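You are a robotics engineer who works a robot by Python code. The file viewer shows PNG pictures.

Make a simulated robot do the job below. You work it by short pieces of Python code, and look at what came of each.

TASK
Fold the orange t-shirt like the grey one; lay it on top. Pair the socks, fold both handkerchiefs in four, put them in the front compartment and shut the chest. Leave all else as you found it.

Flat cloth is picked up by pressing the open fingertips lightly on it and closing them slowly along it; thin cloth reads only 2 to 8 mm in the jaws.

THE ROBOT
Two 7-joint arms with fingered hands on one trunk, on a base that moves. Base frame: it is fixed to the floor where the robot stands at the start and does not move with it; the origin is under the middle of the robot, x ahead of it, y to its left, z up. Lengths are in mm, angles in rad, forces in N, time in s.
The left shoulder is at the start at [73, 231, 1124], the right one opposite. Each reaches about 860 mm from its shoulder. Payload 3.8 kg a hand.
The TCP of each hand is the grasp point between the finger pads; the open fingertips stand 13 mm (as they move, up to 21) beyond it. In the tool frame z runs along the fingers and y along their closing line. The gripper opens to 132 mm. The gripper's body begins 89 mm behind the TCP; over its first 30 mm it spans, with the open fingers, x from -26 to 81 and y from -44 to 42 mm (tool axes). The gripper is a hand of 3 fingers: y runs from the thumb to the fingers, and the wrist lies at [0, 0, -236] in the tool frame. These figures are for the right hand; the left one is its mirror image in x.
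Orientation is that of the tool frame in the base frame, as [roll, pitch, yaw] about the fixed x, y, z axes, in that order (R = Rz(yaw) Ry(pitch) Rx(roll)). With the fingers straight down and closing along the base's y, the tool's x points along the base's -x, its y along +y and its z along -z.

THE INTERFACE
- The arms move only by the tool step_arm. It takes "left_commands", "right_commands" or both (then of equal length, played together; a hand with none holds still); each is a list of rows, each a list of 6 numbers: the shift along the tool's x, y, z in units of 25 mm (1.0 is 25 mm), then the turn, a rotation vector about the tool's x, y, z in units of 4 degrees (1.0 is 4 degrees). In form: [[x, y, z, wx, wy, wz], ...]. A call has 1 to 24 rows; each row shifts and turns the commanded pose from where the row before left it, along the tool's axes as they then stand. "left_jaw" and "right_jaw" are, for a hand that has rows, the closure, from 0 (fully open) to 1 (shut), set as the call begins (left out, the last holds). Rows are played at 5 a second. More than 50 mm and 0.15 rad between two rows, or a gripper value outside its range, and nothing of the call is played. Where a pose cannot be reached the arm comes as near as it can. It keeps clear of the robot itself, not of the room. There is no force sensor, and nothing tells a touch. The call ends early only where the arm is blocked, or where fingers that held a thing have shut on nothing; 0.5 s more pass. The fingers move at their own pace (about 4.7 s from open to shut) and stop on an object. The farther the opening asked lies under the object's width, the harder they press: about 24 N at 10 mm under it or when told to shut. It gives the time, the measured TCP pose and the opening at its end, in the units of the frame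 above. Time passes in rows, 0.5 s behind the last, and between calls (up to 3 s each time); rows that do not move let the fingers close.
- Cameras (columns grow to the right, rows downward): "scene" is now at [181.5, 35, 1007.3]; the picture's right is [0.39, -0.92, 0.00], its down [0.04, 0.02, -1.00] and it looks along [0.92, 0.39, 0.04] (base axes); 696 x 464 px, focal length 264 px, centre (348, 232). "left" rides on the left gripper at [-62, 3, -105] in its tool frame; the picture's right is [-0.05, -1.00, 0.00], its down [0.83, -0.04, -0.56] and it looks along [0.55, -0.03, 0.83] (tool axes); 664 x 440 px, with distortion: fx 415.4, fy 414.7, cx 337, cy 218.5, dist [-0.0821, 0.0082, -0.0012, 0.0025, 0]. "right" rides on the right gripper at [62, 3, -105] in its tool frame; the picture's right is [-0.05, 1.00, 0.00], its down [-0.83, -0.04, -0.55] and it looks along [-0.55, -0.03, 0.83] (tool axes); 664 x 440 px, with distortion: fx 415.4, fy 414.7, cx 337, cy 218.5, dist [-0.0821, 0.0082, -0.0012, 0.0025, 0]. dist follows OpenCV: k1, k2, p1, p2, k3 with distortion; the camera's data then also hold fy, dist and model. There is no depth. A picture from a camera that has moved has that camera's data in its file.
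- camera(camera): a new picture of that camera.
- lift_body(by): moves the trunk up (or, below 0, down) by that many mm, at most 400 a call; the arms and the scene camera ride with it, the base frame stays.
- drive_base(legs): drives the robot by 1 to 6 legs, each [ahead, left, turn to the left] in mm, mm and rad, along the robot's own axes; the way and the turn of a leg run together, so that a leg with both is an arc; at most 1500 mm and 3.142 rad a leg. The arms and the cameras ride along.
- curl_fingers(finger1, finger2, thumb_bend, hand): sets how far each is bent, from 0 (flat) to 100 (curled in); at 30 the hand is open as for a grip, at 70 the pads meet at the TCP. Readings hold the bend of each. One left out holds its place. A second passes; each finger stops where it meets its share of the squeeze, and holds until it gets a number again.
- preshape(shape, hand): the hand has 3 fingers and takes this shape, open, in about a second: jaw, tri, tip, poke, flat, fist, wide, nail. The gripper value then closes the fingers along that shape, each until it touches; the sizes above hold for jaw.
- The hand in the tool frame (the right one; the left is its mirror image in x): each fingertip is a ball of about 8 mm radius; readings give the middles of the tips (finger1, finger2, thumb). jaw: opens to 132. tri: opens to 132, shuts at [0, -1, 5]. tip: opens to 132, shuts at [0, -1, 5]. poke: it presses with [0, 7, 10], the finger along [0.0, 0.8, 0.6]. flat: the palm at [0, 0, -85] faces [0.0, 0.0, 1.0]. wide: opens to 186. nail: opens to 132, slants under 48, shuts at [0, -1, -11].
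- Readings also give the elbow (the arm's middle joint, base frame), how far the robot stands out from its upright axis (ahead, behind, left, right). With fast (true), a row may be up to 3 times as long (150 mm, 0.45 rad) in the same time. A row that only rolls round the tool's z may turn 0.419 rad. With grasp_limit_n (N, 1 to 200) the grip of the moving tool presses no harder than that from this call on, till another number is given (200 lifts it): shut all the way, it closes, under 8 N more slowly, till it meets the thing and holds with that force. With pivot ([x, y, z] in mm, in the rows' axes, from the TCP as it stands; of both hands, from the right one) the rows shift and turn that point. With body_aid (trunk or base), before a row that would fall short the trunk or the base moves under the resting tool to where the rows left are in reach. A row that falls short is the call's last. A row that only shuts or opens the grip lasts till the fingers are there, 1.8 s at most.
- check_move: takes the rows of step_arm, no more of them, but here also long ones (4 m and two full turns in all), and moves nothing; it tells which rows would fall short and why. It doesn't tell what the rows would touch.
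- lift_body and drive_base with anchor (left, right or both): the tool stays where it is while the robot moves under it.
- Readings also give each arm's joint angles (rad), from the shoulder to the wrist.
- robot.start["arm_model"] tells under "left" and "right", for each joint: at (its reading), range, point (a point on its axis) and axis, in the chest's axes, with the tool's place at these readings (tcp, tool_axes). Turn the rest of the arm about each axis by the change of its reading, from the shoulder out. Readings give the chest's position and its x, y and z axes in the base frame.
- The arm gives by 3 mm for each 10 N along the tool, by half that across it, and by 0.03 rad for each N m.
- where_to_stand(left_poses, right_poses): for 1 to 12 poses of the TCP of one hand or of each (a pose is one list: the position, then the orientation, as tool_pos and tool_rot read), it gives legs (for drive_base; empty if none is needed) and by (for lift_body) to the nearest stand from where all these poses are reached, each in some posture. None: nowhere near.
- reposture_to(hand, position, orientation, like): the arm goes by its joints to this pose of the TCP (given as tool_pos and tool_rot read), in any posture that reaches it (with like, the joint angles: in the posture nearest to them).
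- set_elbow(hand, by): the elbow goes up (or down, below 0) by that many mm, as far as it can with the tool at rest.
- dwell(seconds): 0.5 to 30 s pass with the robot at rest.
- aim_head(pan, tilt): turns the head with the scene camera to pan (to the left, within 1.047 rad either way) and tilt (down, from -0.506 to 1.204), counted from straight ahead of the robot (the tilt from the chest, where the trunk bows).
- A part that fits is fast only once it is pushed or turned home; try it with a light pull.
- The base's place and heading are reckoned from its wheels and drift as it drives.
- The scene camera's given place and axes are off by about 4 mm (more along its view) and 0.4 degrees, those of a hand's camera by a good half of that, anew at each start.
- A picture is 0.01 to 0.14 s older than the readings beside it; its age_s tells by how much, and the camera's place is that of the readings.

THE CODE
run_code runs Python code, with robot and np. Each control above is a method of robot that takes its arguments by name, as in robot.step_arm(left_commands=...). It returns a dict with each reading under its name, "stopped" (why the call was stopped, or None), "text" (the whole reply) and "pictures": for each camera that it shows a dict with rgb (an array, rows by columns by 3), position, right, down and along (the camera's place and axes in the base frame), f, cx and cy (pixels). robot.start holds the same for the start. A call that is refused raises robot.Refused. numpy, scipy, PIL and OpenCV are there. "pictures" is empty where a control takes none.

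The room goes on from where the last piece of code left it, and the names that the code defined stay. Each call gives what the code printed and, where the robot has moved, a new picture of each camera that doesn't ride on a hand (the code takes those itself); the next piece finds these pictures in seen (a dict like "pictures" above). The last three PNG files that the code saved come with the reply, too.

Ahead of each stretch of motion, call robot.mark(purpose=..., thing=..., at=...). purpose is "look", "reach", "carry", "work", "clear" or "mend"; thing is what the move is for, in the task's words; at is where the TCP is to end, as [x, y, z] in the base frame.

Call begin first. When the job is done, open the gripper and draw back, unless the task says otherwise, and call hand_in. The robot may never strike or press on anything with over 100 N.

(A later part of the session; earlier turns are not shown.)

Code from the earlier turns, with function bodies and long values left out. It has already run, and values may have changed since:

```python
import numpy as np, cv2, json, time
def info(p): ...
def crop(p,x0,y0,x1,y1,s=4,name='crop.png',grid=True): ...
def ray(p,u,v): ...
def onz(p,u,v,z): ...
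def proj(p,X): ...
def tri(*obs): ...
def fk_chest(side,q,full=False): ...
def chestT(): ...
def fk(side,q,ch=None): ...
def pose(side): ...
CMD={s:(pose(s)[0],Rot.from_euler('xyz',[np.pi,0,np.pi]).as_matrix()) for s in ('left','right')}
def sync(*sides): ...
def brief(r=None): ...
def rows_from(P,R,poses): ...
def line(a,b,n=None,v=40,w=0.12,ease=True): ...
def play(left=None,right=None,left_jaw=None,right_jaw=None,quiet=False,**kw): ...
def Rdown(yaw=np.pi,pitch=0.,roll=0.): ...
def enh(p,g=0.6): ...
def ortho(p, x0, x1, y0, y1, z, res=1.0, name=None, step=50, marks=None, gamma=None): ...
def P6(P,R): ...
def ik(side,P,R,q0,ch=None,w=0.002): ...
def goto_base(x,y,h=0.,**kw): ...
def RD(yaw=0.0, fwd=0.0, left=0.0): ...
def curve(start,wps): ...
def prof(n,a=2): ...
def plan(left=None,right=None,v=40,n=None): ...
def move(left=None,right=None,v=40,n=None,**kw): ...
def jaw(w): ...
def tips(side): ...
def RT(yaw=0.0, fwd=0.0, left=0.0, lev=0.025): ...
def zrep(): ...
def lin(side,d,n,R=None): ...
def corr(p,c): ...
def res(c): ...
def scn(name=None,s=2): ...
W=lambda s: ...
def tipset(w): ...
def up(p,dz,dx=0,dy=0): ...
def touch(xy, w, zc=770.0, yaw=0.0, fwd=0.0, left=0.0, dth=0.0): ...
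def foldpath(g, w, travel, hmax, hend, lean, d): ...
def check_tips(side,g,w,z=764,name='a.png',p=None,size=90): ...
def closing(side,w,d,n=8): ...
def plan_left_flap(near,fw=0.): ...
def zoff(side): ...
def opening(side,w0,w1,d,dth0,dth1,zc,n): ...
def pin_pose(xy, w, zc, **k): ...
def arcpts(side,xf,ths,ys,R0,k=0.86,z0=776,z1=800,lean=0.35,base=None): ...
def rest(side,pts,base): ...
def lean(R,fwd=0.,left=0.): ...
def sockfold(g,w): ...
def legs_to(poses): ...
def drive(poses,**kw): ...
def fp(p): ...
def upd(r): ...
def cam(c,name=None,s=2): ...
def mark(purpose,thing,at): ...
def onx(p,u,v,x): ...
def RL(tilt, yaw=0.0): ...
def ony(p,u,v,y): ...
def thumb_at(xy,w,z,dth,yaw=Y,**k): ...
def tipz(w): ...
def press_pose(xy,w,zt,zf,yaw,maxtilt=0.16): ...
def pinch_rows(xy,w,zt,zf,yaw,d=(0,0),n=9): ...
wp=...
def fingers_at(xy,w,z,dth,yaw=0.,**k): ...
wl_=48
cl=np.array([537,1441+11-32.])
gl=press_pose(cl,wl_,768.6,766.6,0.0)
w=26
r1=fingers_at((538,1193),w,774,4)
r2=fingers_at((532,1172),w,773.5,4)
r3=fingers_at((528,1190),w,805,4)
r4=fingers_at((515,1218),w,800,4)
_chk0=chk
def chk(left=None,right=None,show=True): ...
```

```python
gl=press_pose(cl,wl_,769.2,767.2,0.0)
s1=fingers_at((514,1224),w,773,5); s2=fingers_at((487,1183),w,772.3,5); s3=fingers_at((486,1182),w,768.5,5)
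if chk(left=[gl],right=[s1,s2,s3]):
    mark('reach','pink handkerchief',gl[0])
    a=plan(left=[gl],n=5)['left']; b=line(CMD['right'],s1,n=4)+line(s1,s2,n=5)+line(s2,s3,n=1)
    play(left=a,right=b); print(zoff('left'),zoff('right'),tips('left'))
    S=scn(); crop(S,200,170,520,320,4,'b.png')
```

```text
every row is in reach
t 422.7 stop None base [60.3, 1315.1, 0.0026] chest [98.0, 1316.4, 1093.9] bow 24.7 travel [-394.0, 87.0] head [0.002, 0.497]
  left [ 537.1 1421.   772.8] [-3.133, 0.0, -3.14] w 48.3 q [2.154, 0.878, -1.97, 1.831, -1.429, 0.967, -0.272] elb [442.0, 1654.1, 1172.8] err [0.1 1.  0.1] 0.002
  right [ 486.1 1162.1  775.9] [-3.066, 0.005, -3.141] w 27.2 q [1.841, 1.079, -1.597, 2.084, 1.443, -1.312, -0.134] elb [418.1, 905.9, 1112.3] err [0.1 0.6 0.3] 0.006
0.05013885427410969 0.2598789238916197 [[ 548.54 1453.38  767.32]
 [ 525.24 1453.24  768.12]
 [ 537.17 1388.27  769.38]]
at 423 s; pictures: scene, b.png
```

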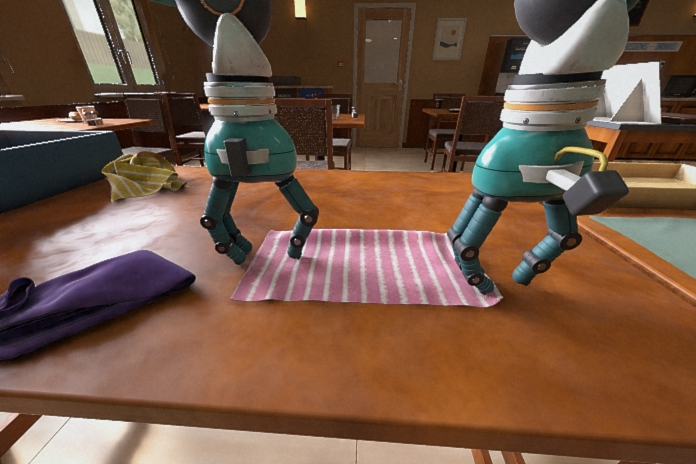

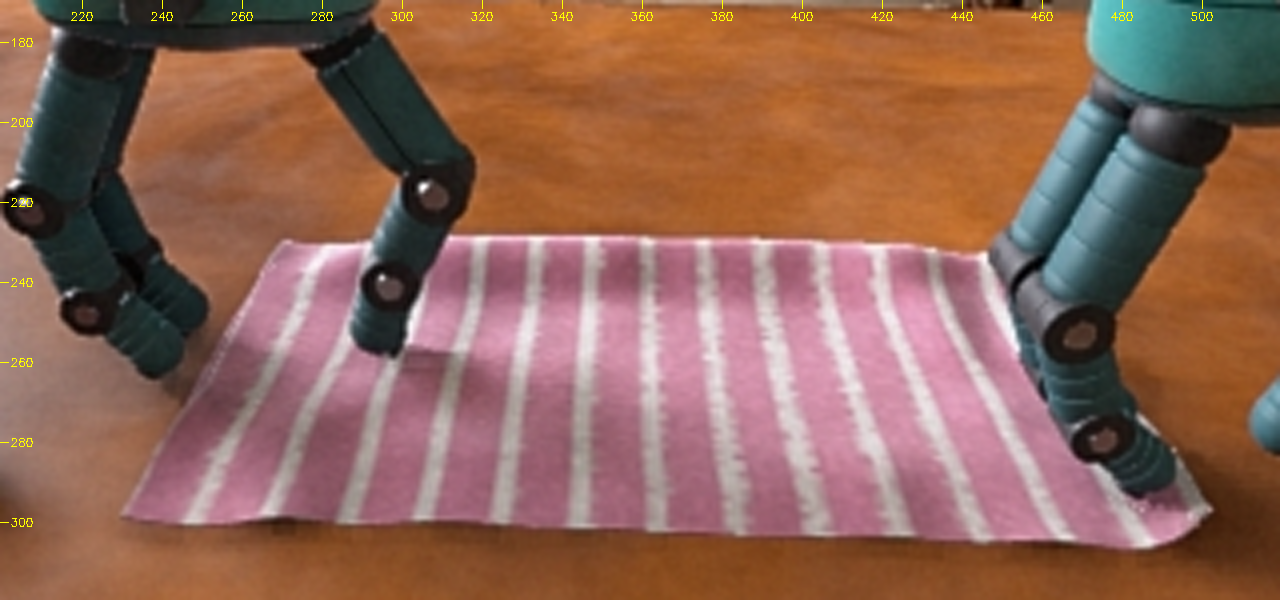

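```python
gl=press_pose(cl,wl_,764.7,762.7,0.0)
play(left=[gl],right=[up(CMD['right'],-1.5)],quiet=True); print(zoff('left'),zoff('right'),tips('left'))
```

```text
3.350138854274178 1.659878923891597 [[ 548.85 1453.28  766.14]
 [ 525.54 1453.14  766.9 ]
 [ 537.47 1388.17  768.18]]
at 423 s; pictures: scene
```

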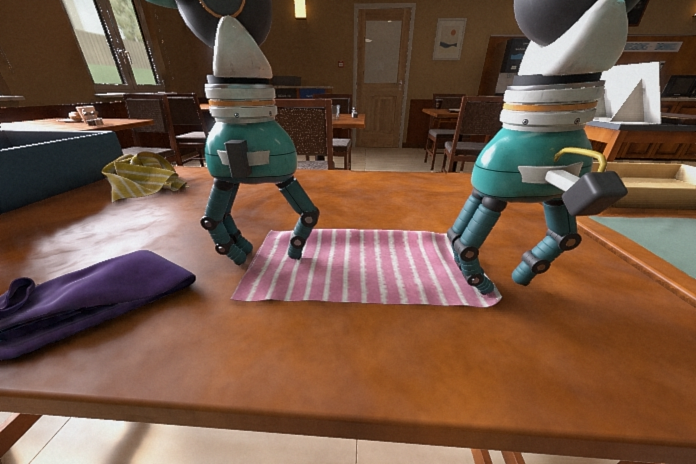

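```python
pr=pinch_rows(cl,wl_,765.5,763.2,0.0,d=(0,-0.8),n=12); print(pr[-1][0])
mark('work','pink handkerchief',pr[-1][0])
play(left=pr,left_jaw=1.0); print(zoff('left'),tips('left'))
S=scn(); crop(S,200,170,380,320,6,'a.png')
P=CMD['left'][0]
rp=(np.array([500,1060,880.]),RT(0.3))
wl=[(np.array([537,P[1]-8,815.]),RT(0,0,0.0))]; wr=[up(CMD['right'],45,0,-20)]
if chk(left=wl,right=wr):
    move(left=wl,right=wr,v=18)
    S=scn(); crop(S,200,170,520,320,4,'b.png'); L=cam('left','L74.png',2)
```

```text
[ 537.   1401.03  767.27]
t 426.2 stop None base [60.3, 1315.1, 0.0026] chest [96.6, 1316.7, 1095.2] bow 24.4 travel [-394.0, 87.0] head [0.002, 0.497]
  left [ 537.8 1403.2  772.9] [-3.086, 0.011, 3.14] w 0.0 q [2.145, 0.857, -1.962, 1.82, -1.428, 0.92, -0.265] elb [444.1, 1649.1, 1171.9] err [0.8 2.2 5.6] 0.012
  right [ 485.8 1162.4  776. ] [-3.068, 0.007, -3.14] w 26.6 q [1.836, 1.077, -1.599, 2.082, 1.438, -1.307, -0.136] elb [416.9, 905.9, 1112.2] err [-0.2  0.9  1.9] 0.009
5.6317403290300945 [[ 549.99 1411.43  766.66]
 [ 526.19 1414.61  766.83]
 [ 537.63 1394.54  768.37]]
every row is in reach
t 427.8 stop None base [60.3, 1315.1, 0.0026] chest [97.4, 1315.9, 1095.2] bow 24.5 travel [-394.0, 87.0] head [0.002, 0.497]
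  left [ 537.  1393.2  815.1] [3.116, 0.004, 3.138] w 0.0 q [2.232, 0.824, -1.925, 1.808, -1.347, 1.061, -0.253] elb [443.1, 1630.9, 1196.9] err [0.  0.2 0.1] 0.006
  right [ 486.  1141.9  819.7] [-3.067, 0.005, -3.14] w 26.2 q [1.892, 1.18, -1.548, 2.135, 1.532, -1.367, -0.194] elb [400.0, 885.1, 1137.9] err [0.  0.4 0.6] 0.007
at 428 s; pictures: scene, a.png, b.png, L74.png
```

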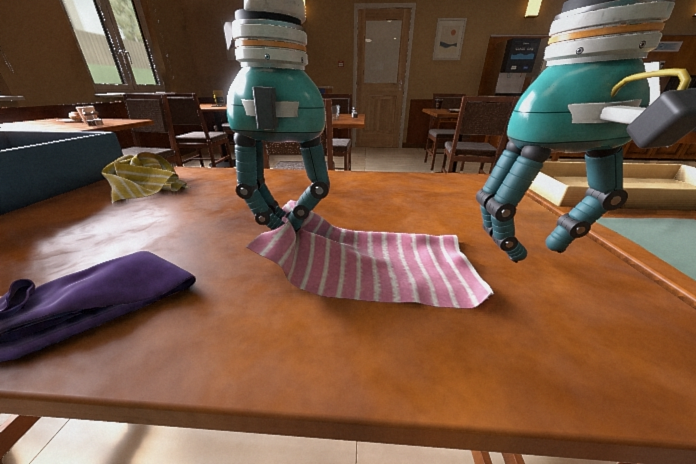

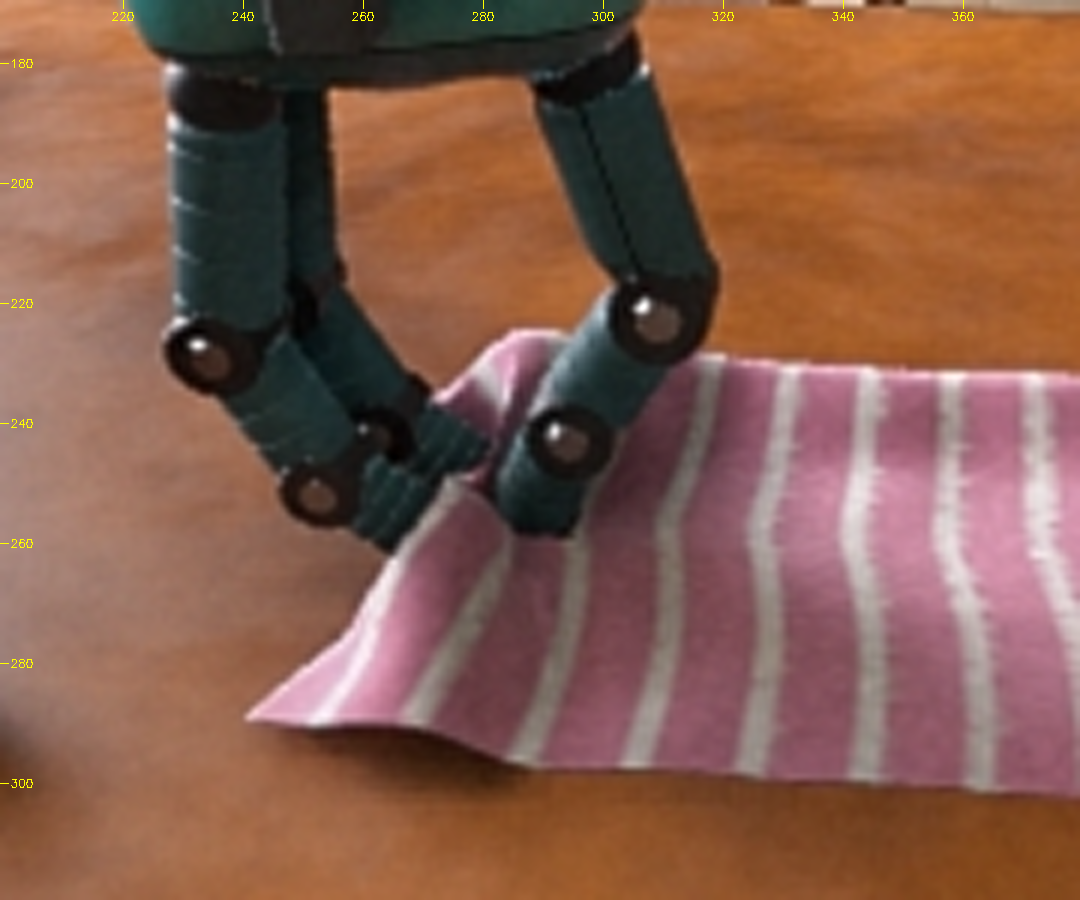

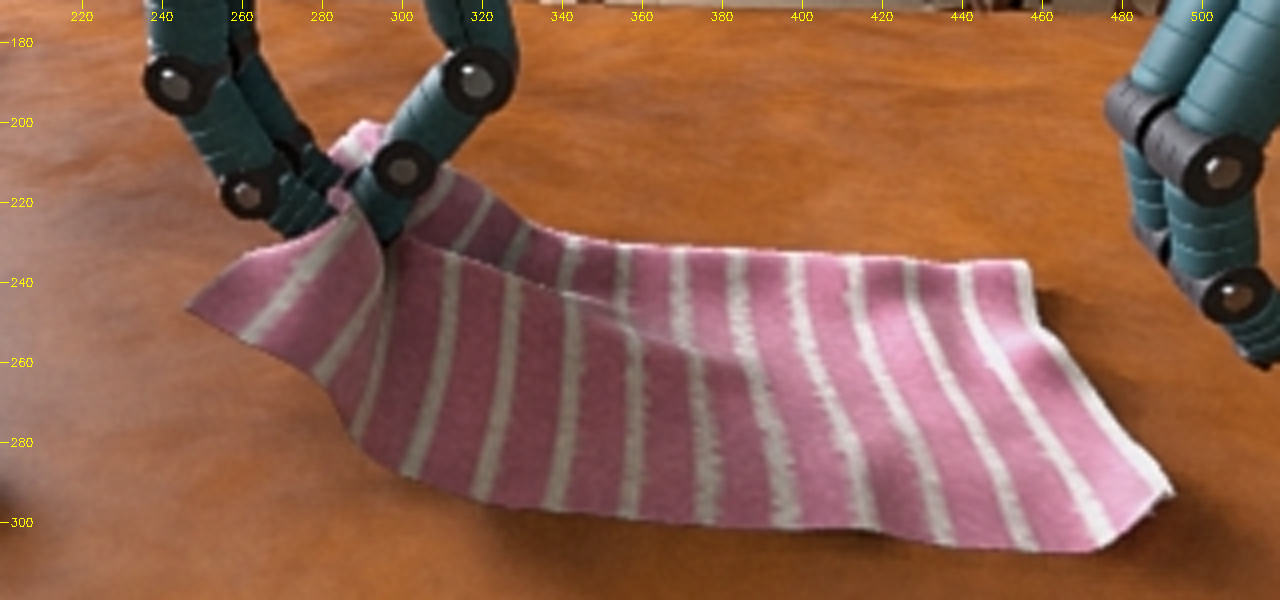

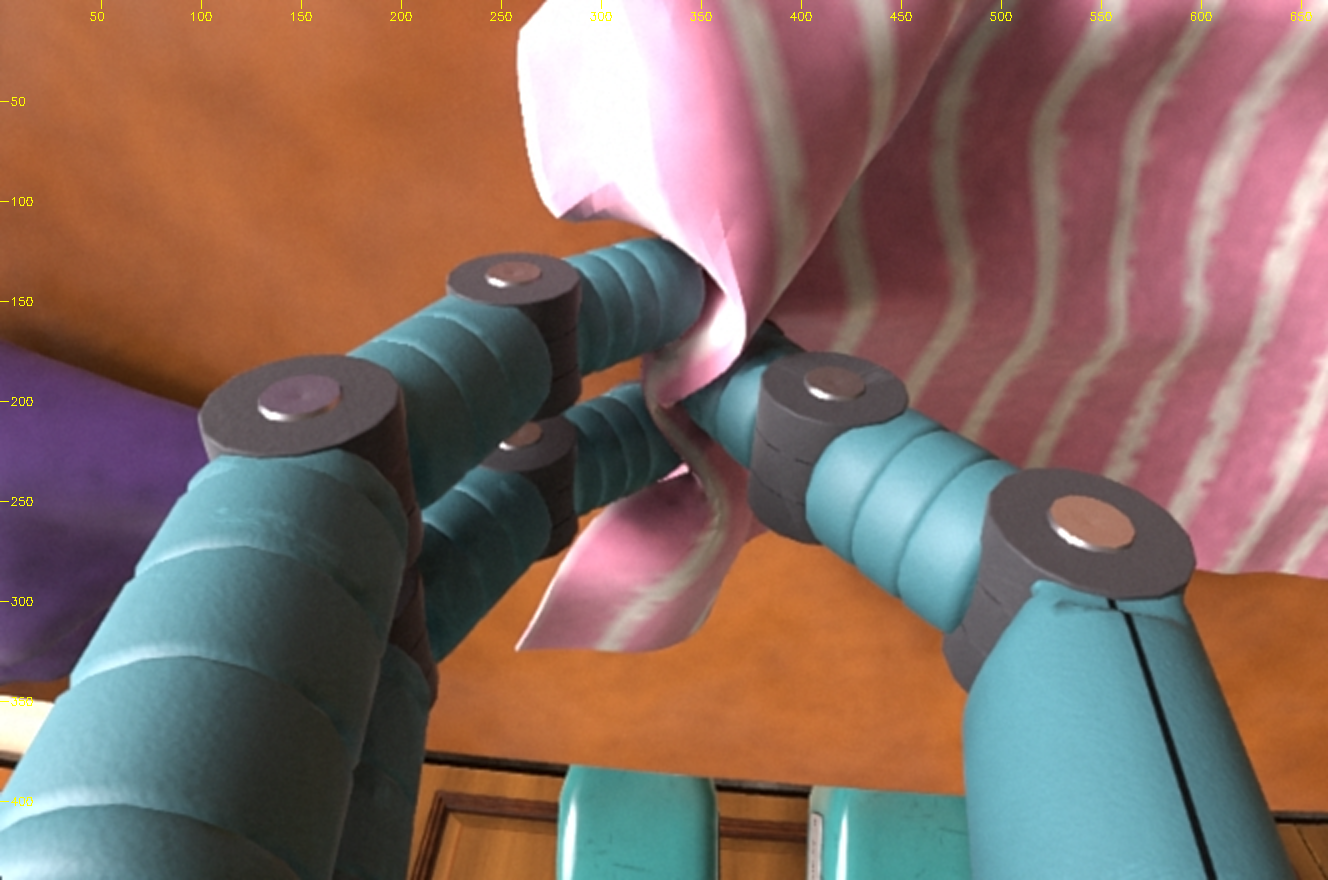

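```python
wl=[(np.array([537,y,z]),RT(0,0,l)) for y,z,l in [(1352,846.,0.03),(1302,852.,0.1),(1255,826.,0.17),(1226,786.,0.2)]]
wr=[(np.array([490,1070,860.]),RT(0.1)),(np.array([495,1020,900.]),RT(0.2))]
if chk(left=wl,right=wr):
    mark('work','pink handkerchief',wl[-1][0])
    move(left=wl,right=wr,v=18)
    S=scn(); crop(S,280,170,520,320,5,'b.png'); L=cam('left','L75.png',2)
```

```text
every row is in reach
t 431.2 stop None base [60.3, 1315.1, 0.0026] chest [97.5, 1316.0, 1095.0] bow 24.5 travel [-394.0, 87.0] head [0.002, 0.497]
  left [ 536.8 1226.9  786. ] [2.916, -0.002, -3.142] w 0.0 q [2.211, 0.164, -1.874, 1.15, -1.208, 1.321, -0.241] elb [441.0, 1429.0, 1140.1] err [-0.2  0.9  0. ] 0.002
  right [ 494.4 1020.   900.6] [3.113, 0.004, -2.943] w 26.2 q [1.894, 1.632, -1.422, 2.11, 1.777, -1.4, -0.876] elb [287.9, 801.1, 1175.9] err [-0.6  0.   0.6] 0.005
at 431 s; pictures: scene, b.png, L75.png
```

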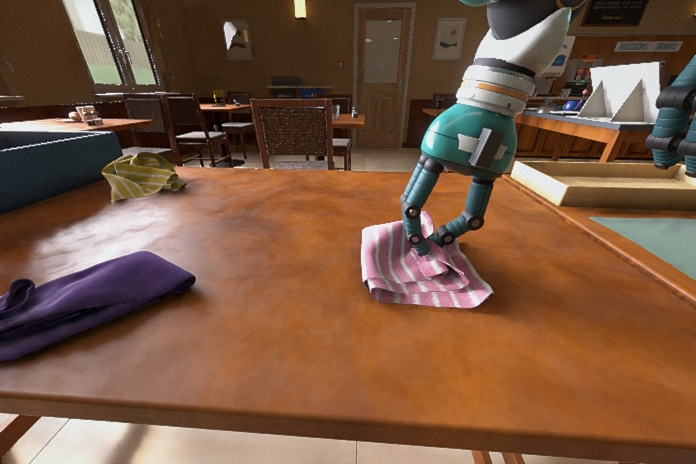

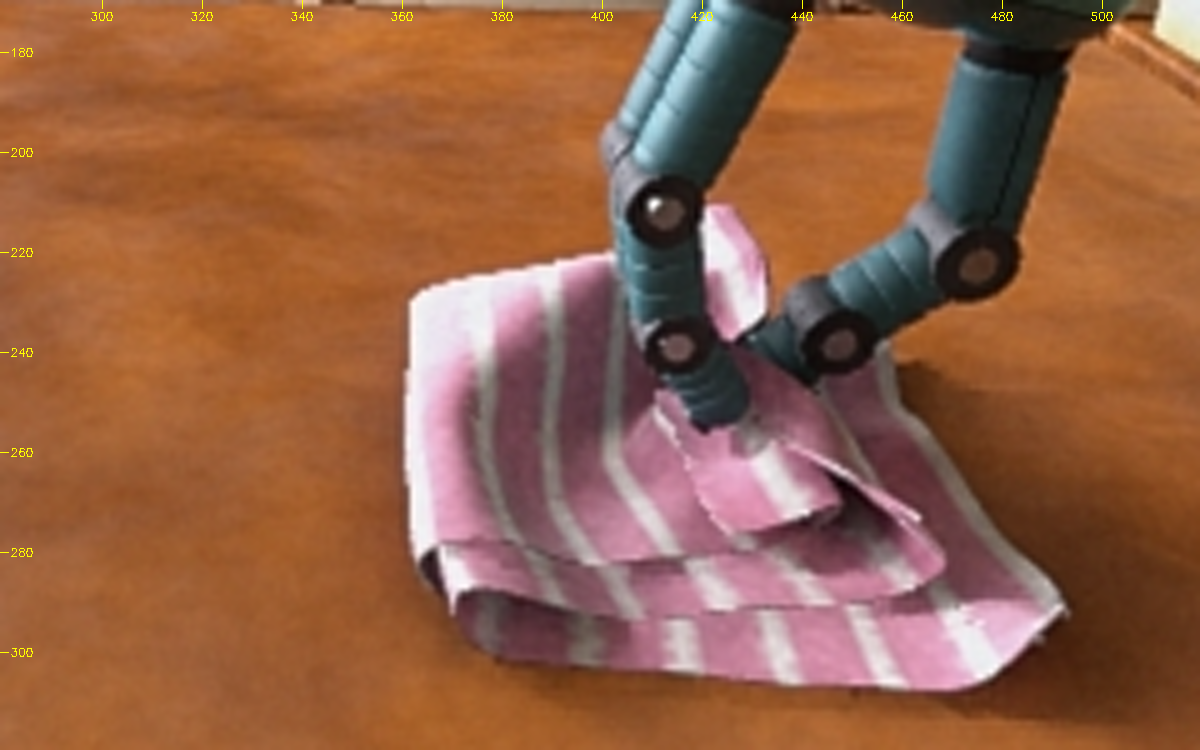

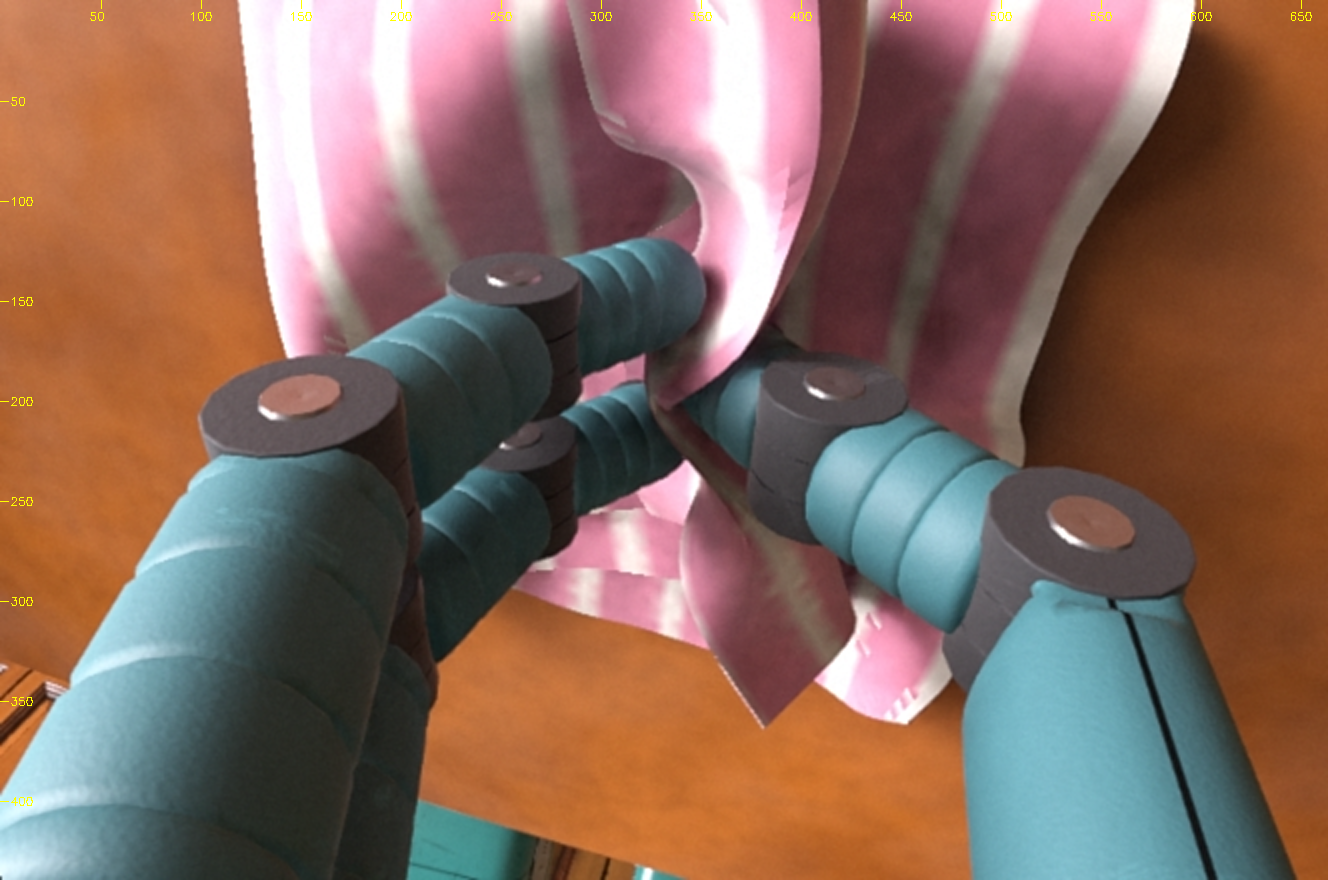

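```python
w=44
f1=fingers_at((535,1252),w,778,8)
if chk(left=[f1]):
    mark('work','pink handkerchief',f1[0])
    play(left=line(CMD['left'],f1,n=8),left_jaw=jaw(w))
    S=scn(); crop(S,280,170,520,320,5,'b.png'); L=cam('left','L76.png',2)
```

```text
every row is in reach
t 433.1 stop None base [60.3, 1315.1, 0.0026] chest [97.4, 1316.3, 1095.6] bow 24.5 travel [-394.0, 87.0] head [0.002, 0.497]
  left [ 536.2 1223.2  787.3] [-3.037, 0.002, -3.142] w 43.8 q [2.173, 0.412, -1.829, 1.452, -1.279, 0.99, -0.188] elb [459.9, 1507.0, 1152.1] err [1.2 0.5 0.7] 0.002
  right [ 494.3 1020.3  900.3] [3.113, 0.004, -2.943] w 26.2 q [1.892, 1.63, -1.424, 2.11, 1.775, -1.398, -0.874] elb [288.0, 801.1, 1177.0] err [-0.7  0.3  0.3] 0.005
at 433 s; pictures: scene, b.png, L76.png
```

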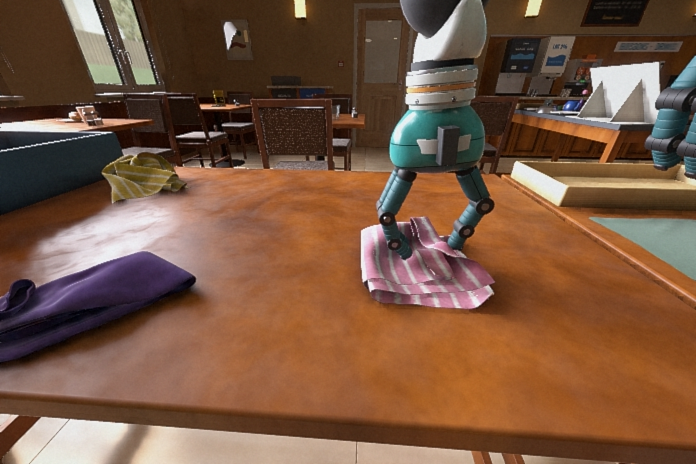

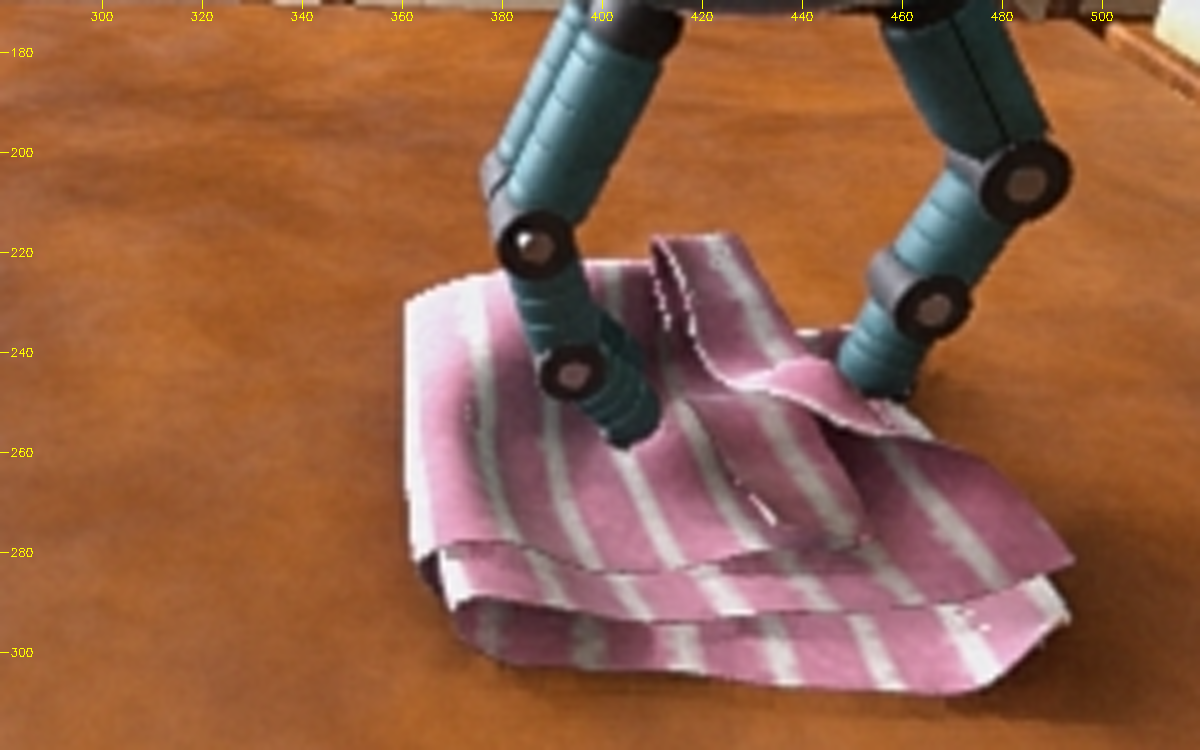

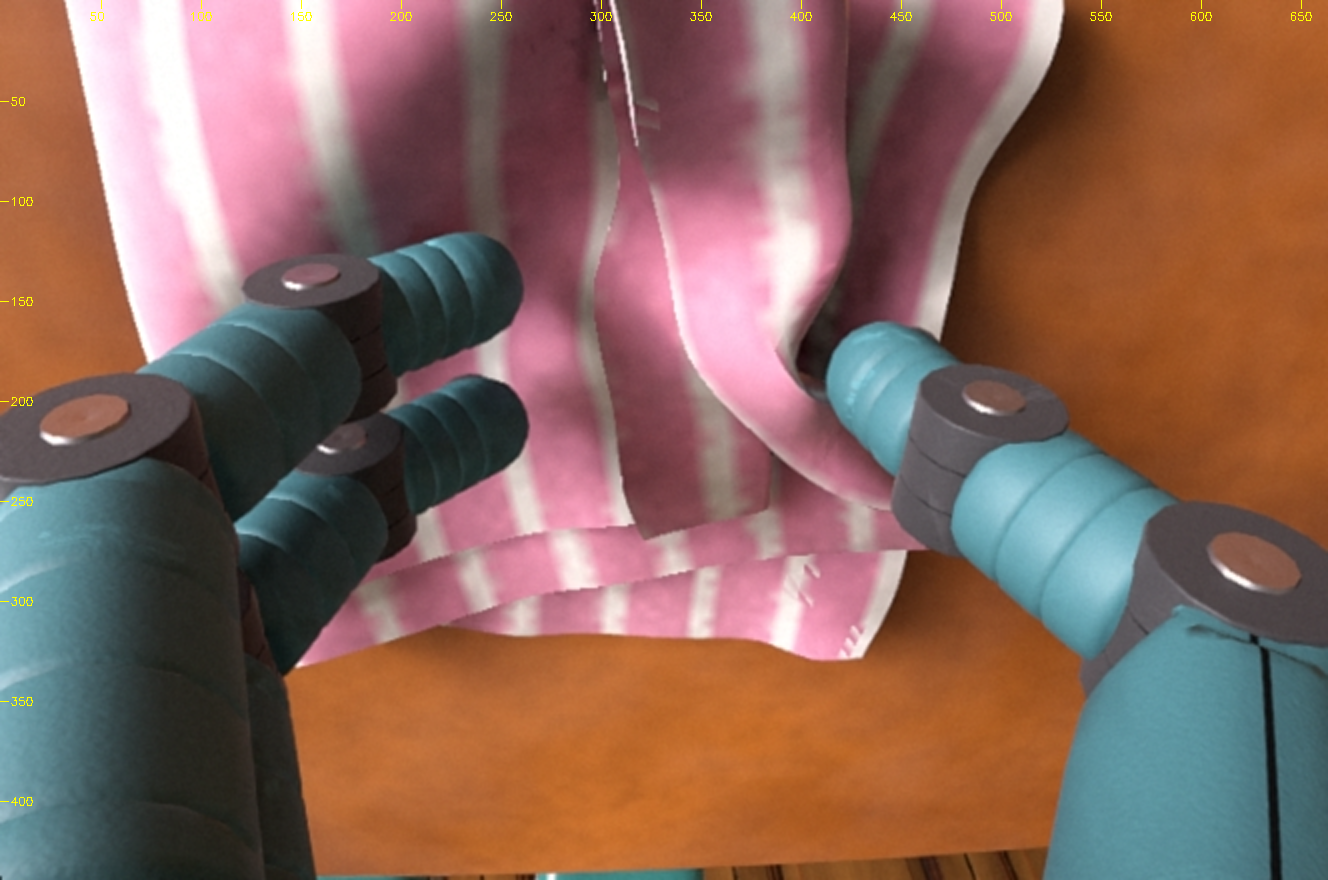

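```python
f2=fingers_at((546,1238),w,775.5,14); f3=fingers_at((550,1170),w,774.5,14); f4=fingers_at((548,1160),w,815,8)
if chk(left=[f2,f3,f4]):
    mark('work','pink handkerchief',f3[0])
    play(left=line(CMD['left'],f2,n=2)+line(f2,f3,n=7)+line(f3,f4,n=3))
    S=scn(); crop(S,280,170,520,320,5,'b.png'); L=cam('left','L77.png',1); ortho(L,430,640,1130,1340,768,0.3,'a.png',step=20)
```

```text
every row is in reach
t 435.9 stop None base [60.3, 1315.1, 0.0026] chest [97.3, 1316.1, 1095.6] bow 24.5 travel [-394.0, 87.0] head [0.002, 0.497]
  left [ 548.5 1131.8  824.1] [-3.037, -0.002, -3.14] w 44.2 q [2.197, 0.145, -1.714, 1.035, -1.183, 1.169, -0.307] elb [439.0, 1423.0, 1137.8] err [0.5 1.1 0.5] 0.003
  right [ 494.3 1020.2  900.4] [3.113, 0.004, -2.943] w 26.2 q [1.892, 1.63, -1.424, 2.11, 1.775, -1.398, -0.874] elb [288.0, 801.1, 1177.0] err [-0.7  0.2  0.4] 0.005
at 436 s; pictures: scene, b.png, L77.png, a.png
```

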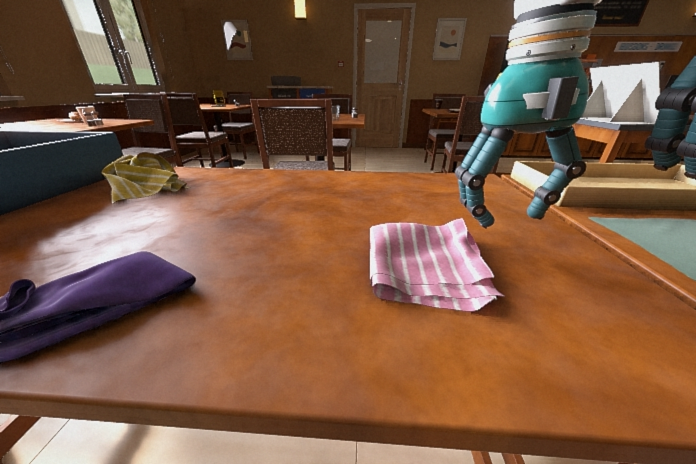

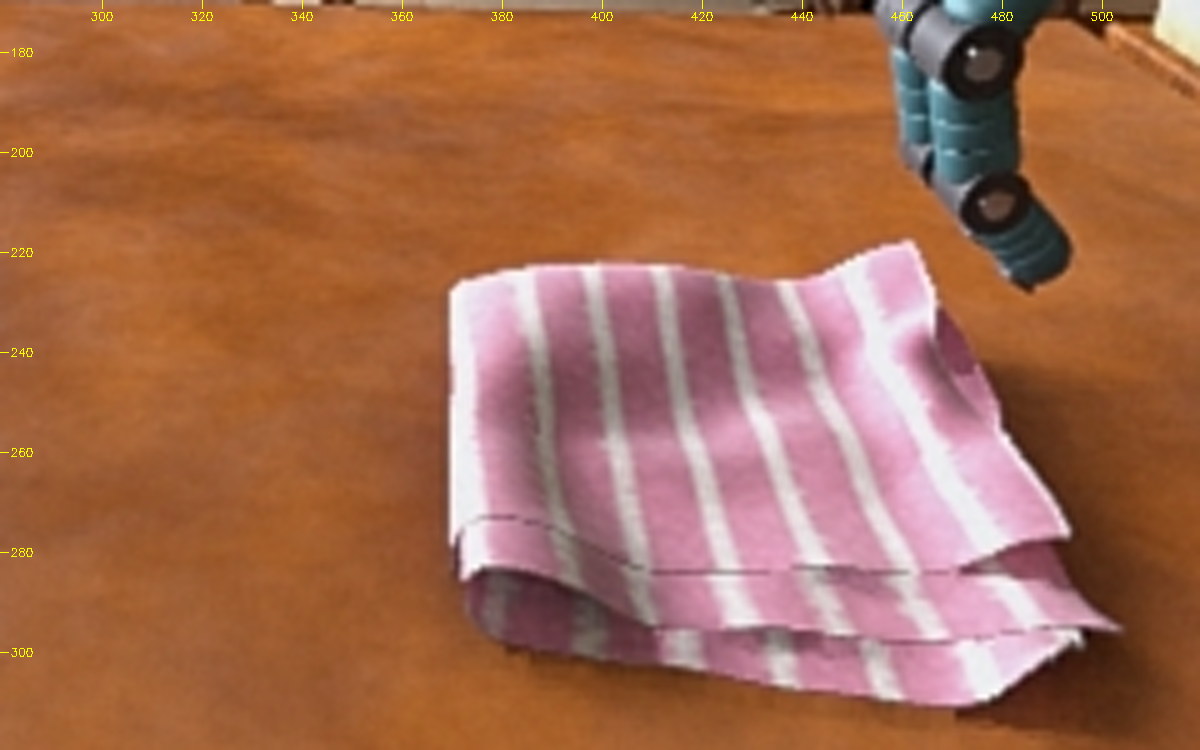

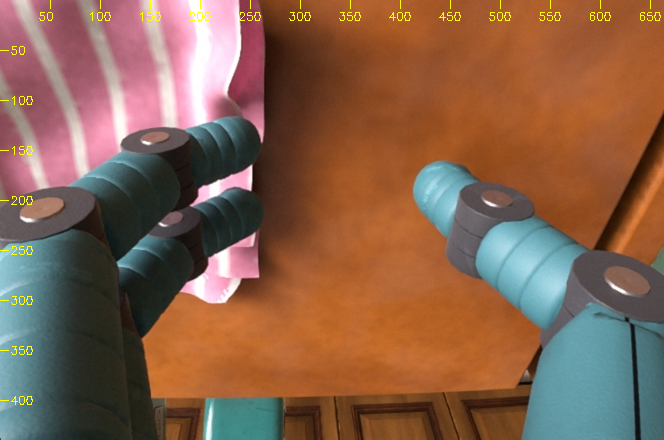

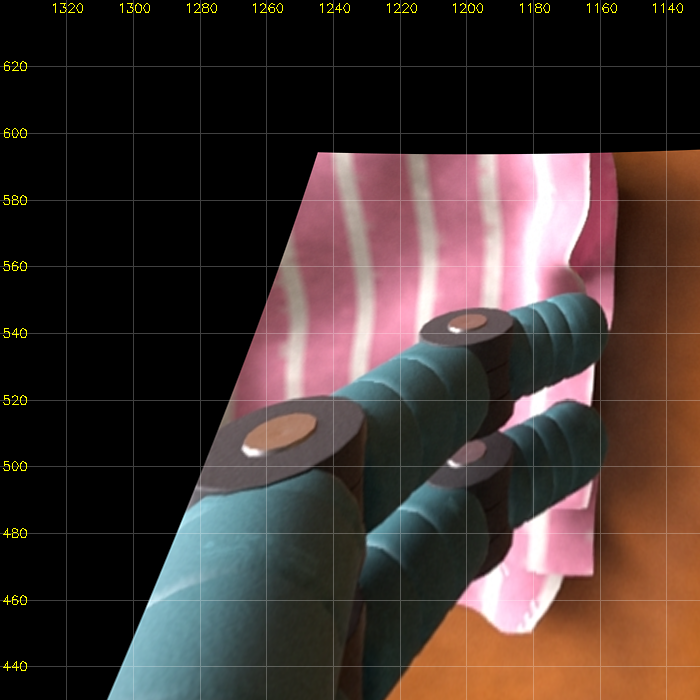

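```python
mark('reach','yellow handkerchief',[705,1760,775])
goto_base(135,1675,0.)
S=scn('S78.png'); ortho(S,380,960,1450,1950,763,0.55,'a.png',gamma=0.8)
```

```text
t 439.5 stop None base [139.1, 1679.6, -0.0046] chest [173.7, 1684.0, 1095.6] bow 24.5 travel [-395.0, 86.0] head [0.002, 0.497]
  left [ 623.8 1495.5  824.3] [-3.035, -0.002, 3.137] w 44.2 q [2.196, 0.145, -1.712, 1.035, -1.183, 1.168, -0.309] elb [516.1, 1786.9, 1137.9] err [0. 0. 0.] 0.0
  right [ 568.7 1385.   900.5] [3.114, 0.003, -2.95] w 26.2 q [1.892, 1.63, -1.424, 2.108, 1.773, -1.398, -0.874] elb [360.8, 1166.1, 1177.0] err [0. 0. 0.] 0.0
at 439 s; pictures: scene, S78.png, a.png
```

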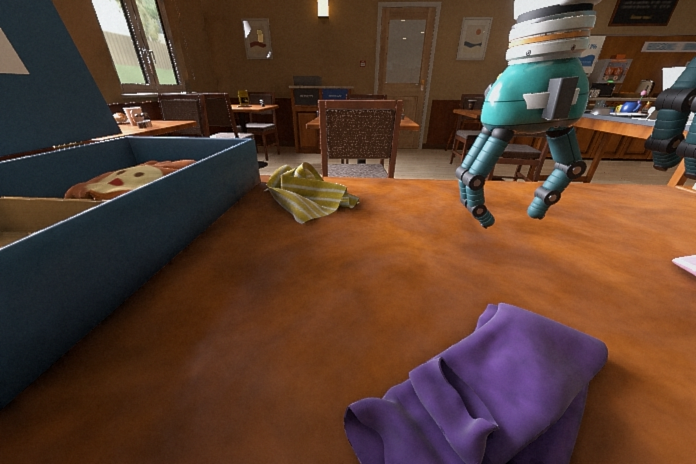

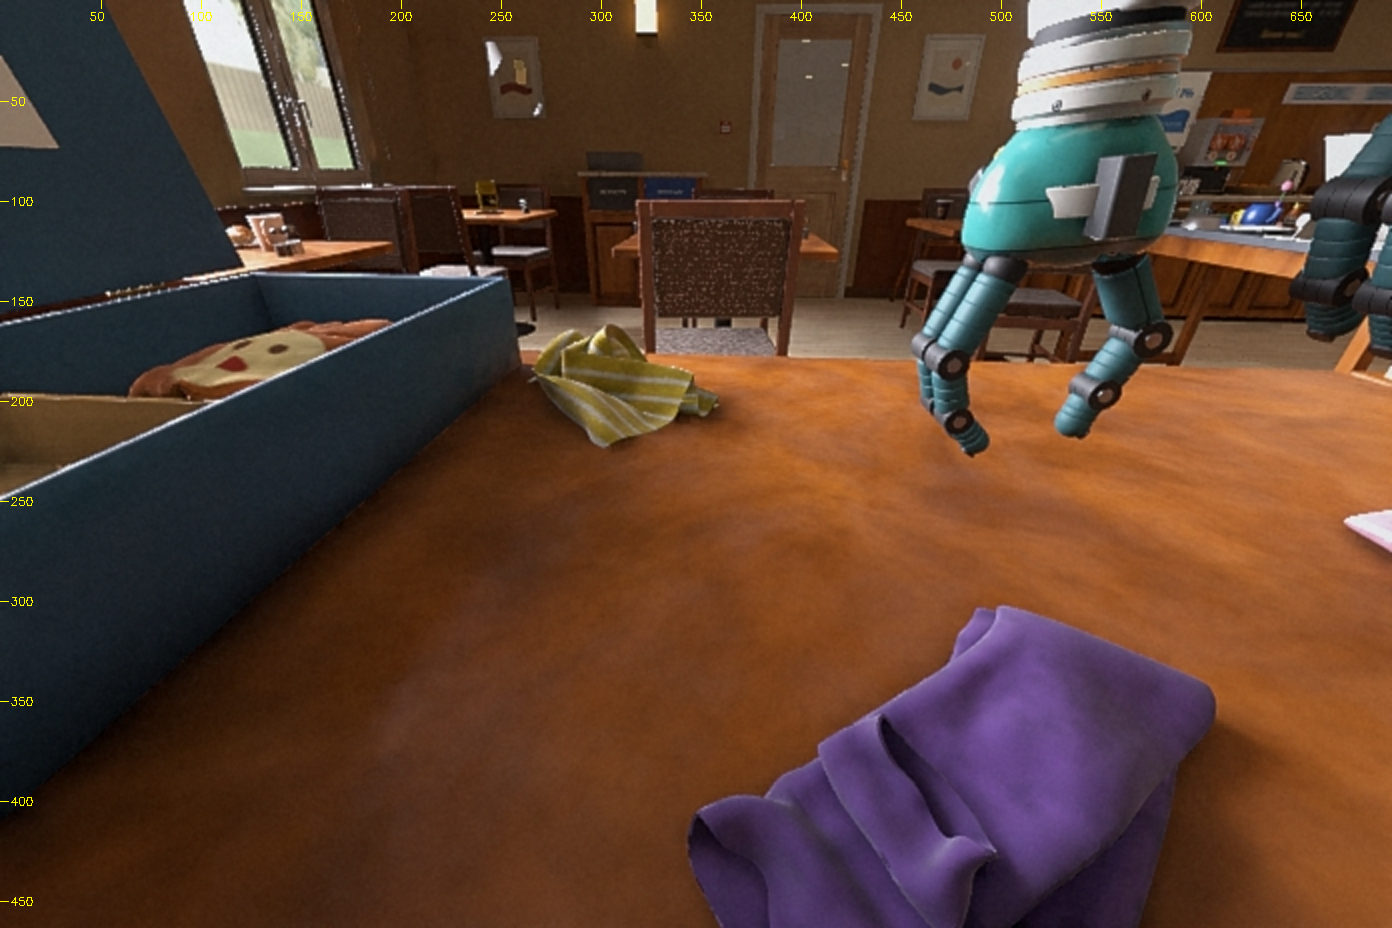

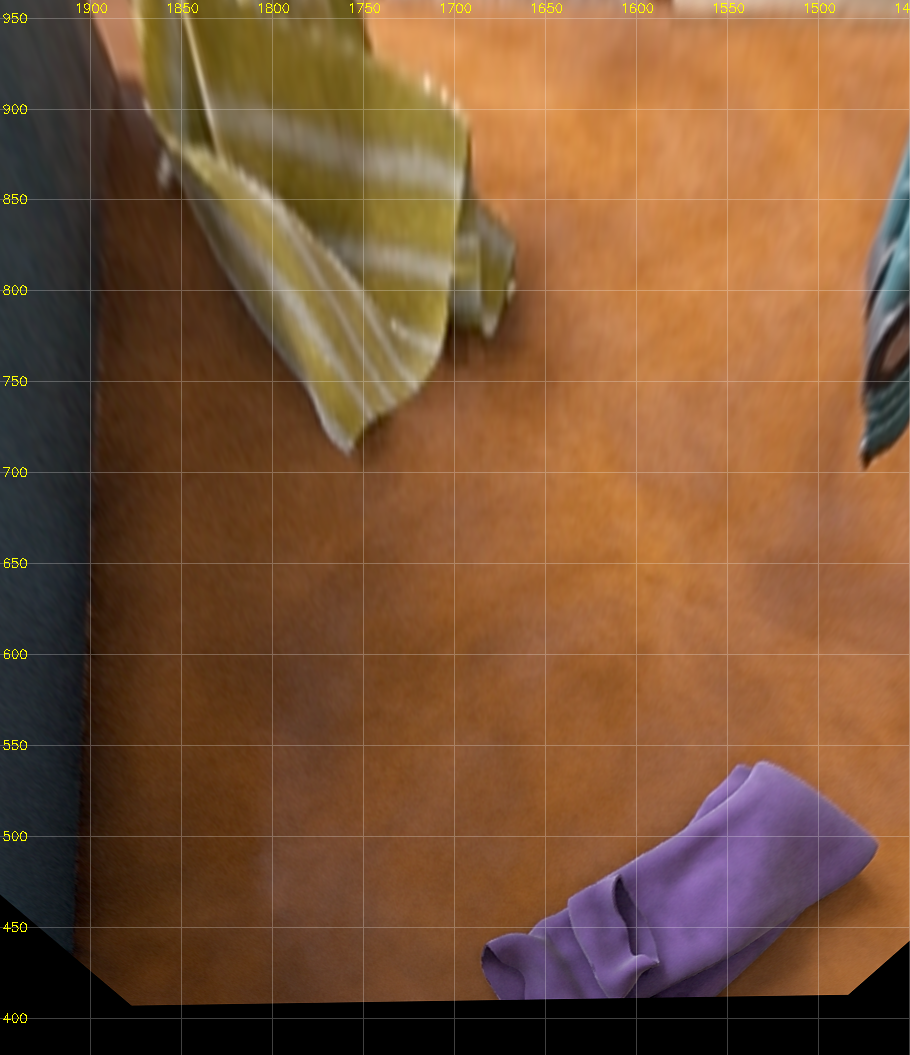

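```python
E=np.array([711,1758.]); e=np.array([0.69,-0.72]); d=np.array([0.72,0.69]); yawE=float(np.arctan2(-d[1],-d[0])-np.pi/2+2*np.pi); print(yawE)
w=30; c=E+17*e+(23-11)*d
g=press_pose(c,w,766.0,764.0,yawE)
wl=[(np.array([650,1600,870.]),RT(0.9)),up(g,70)]
if chk(left=wl+[g]):
    mark('reach','yellow handkerchief',g[0])
    move(left=wl,left_jaw=jaw(w))
    L=cam('left','L79.png',2); check_tips('left',g,w,763,'a.png',L); S=scn(); crop(S,240,130,400,250,7,'b.png')
```

```text
2.3349211041682834
every row is in reach
t 444.3 stop None base [139.0, 1679.2, -0.0046] chest [173.3, 1682.3, 1096.6] bow 24.3 travel [-395.0, 86.0] head [0.002, 0.497]
  left [ 731.5 1753.4  839.4] [-3.135, 0.002, -0.808] w 30.1 q [2.285, 0.634, -2.089, 1.248, -0.965, 1.084, 1.595] elb [529.9, 1935.1, 1201.2] err [ 0.2 -0.6 -0.1] 0.005
  right [ 568.7 1383.5  900.3] [3.114, 0.003, -2.95] w 26.2 q [1.888, 1.628, -1.428, 2.108, 1.772, -1.395, -0.876] elb [360.8, 1166.1, 1177.0] err [ 0.  -1.5 -0.2] 0.0
at 444 s; pictures: scene, L79.png, a.png, b.png
```

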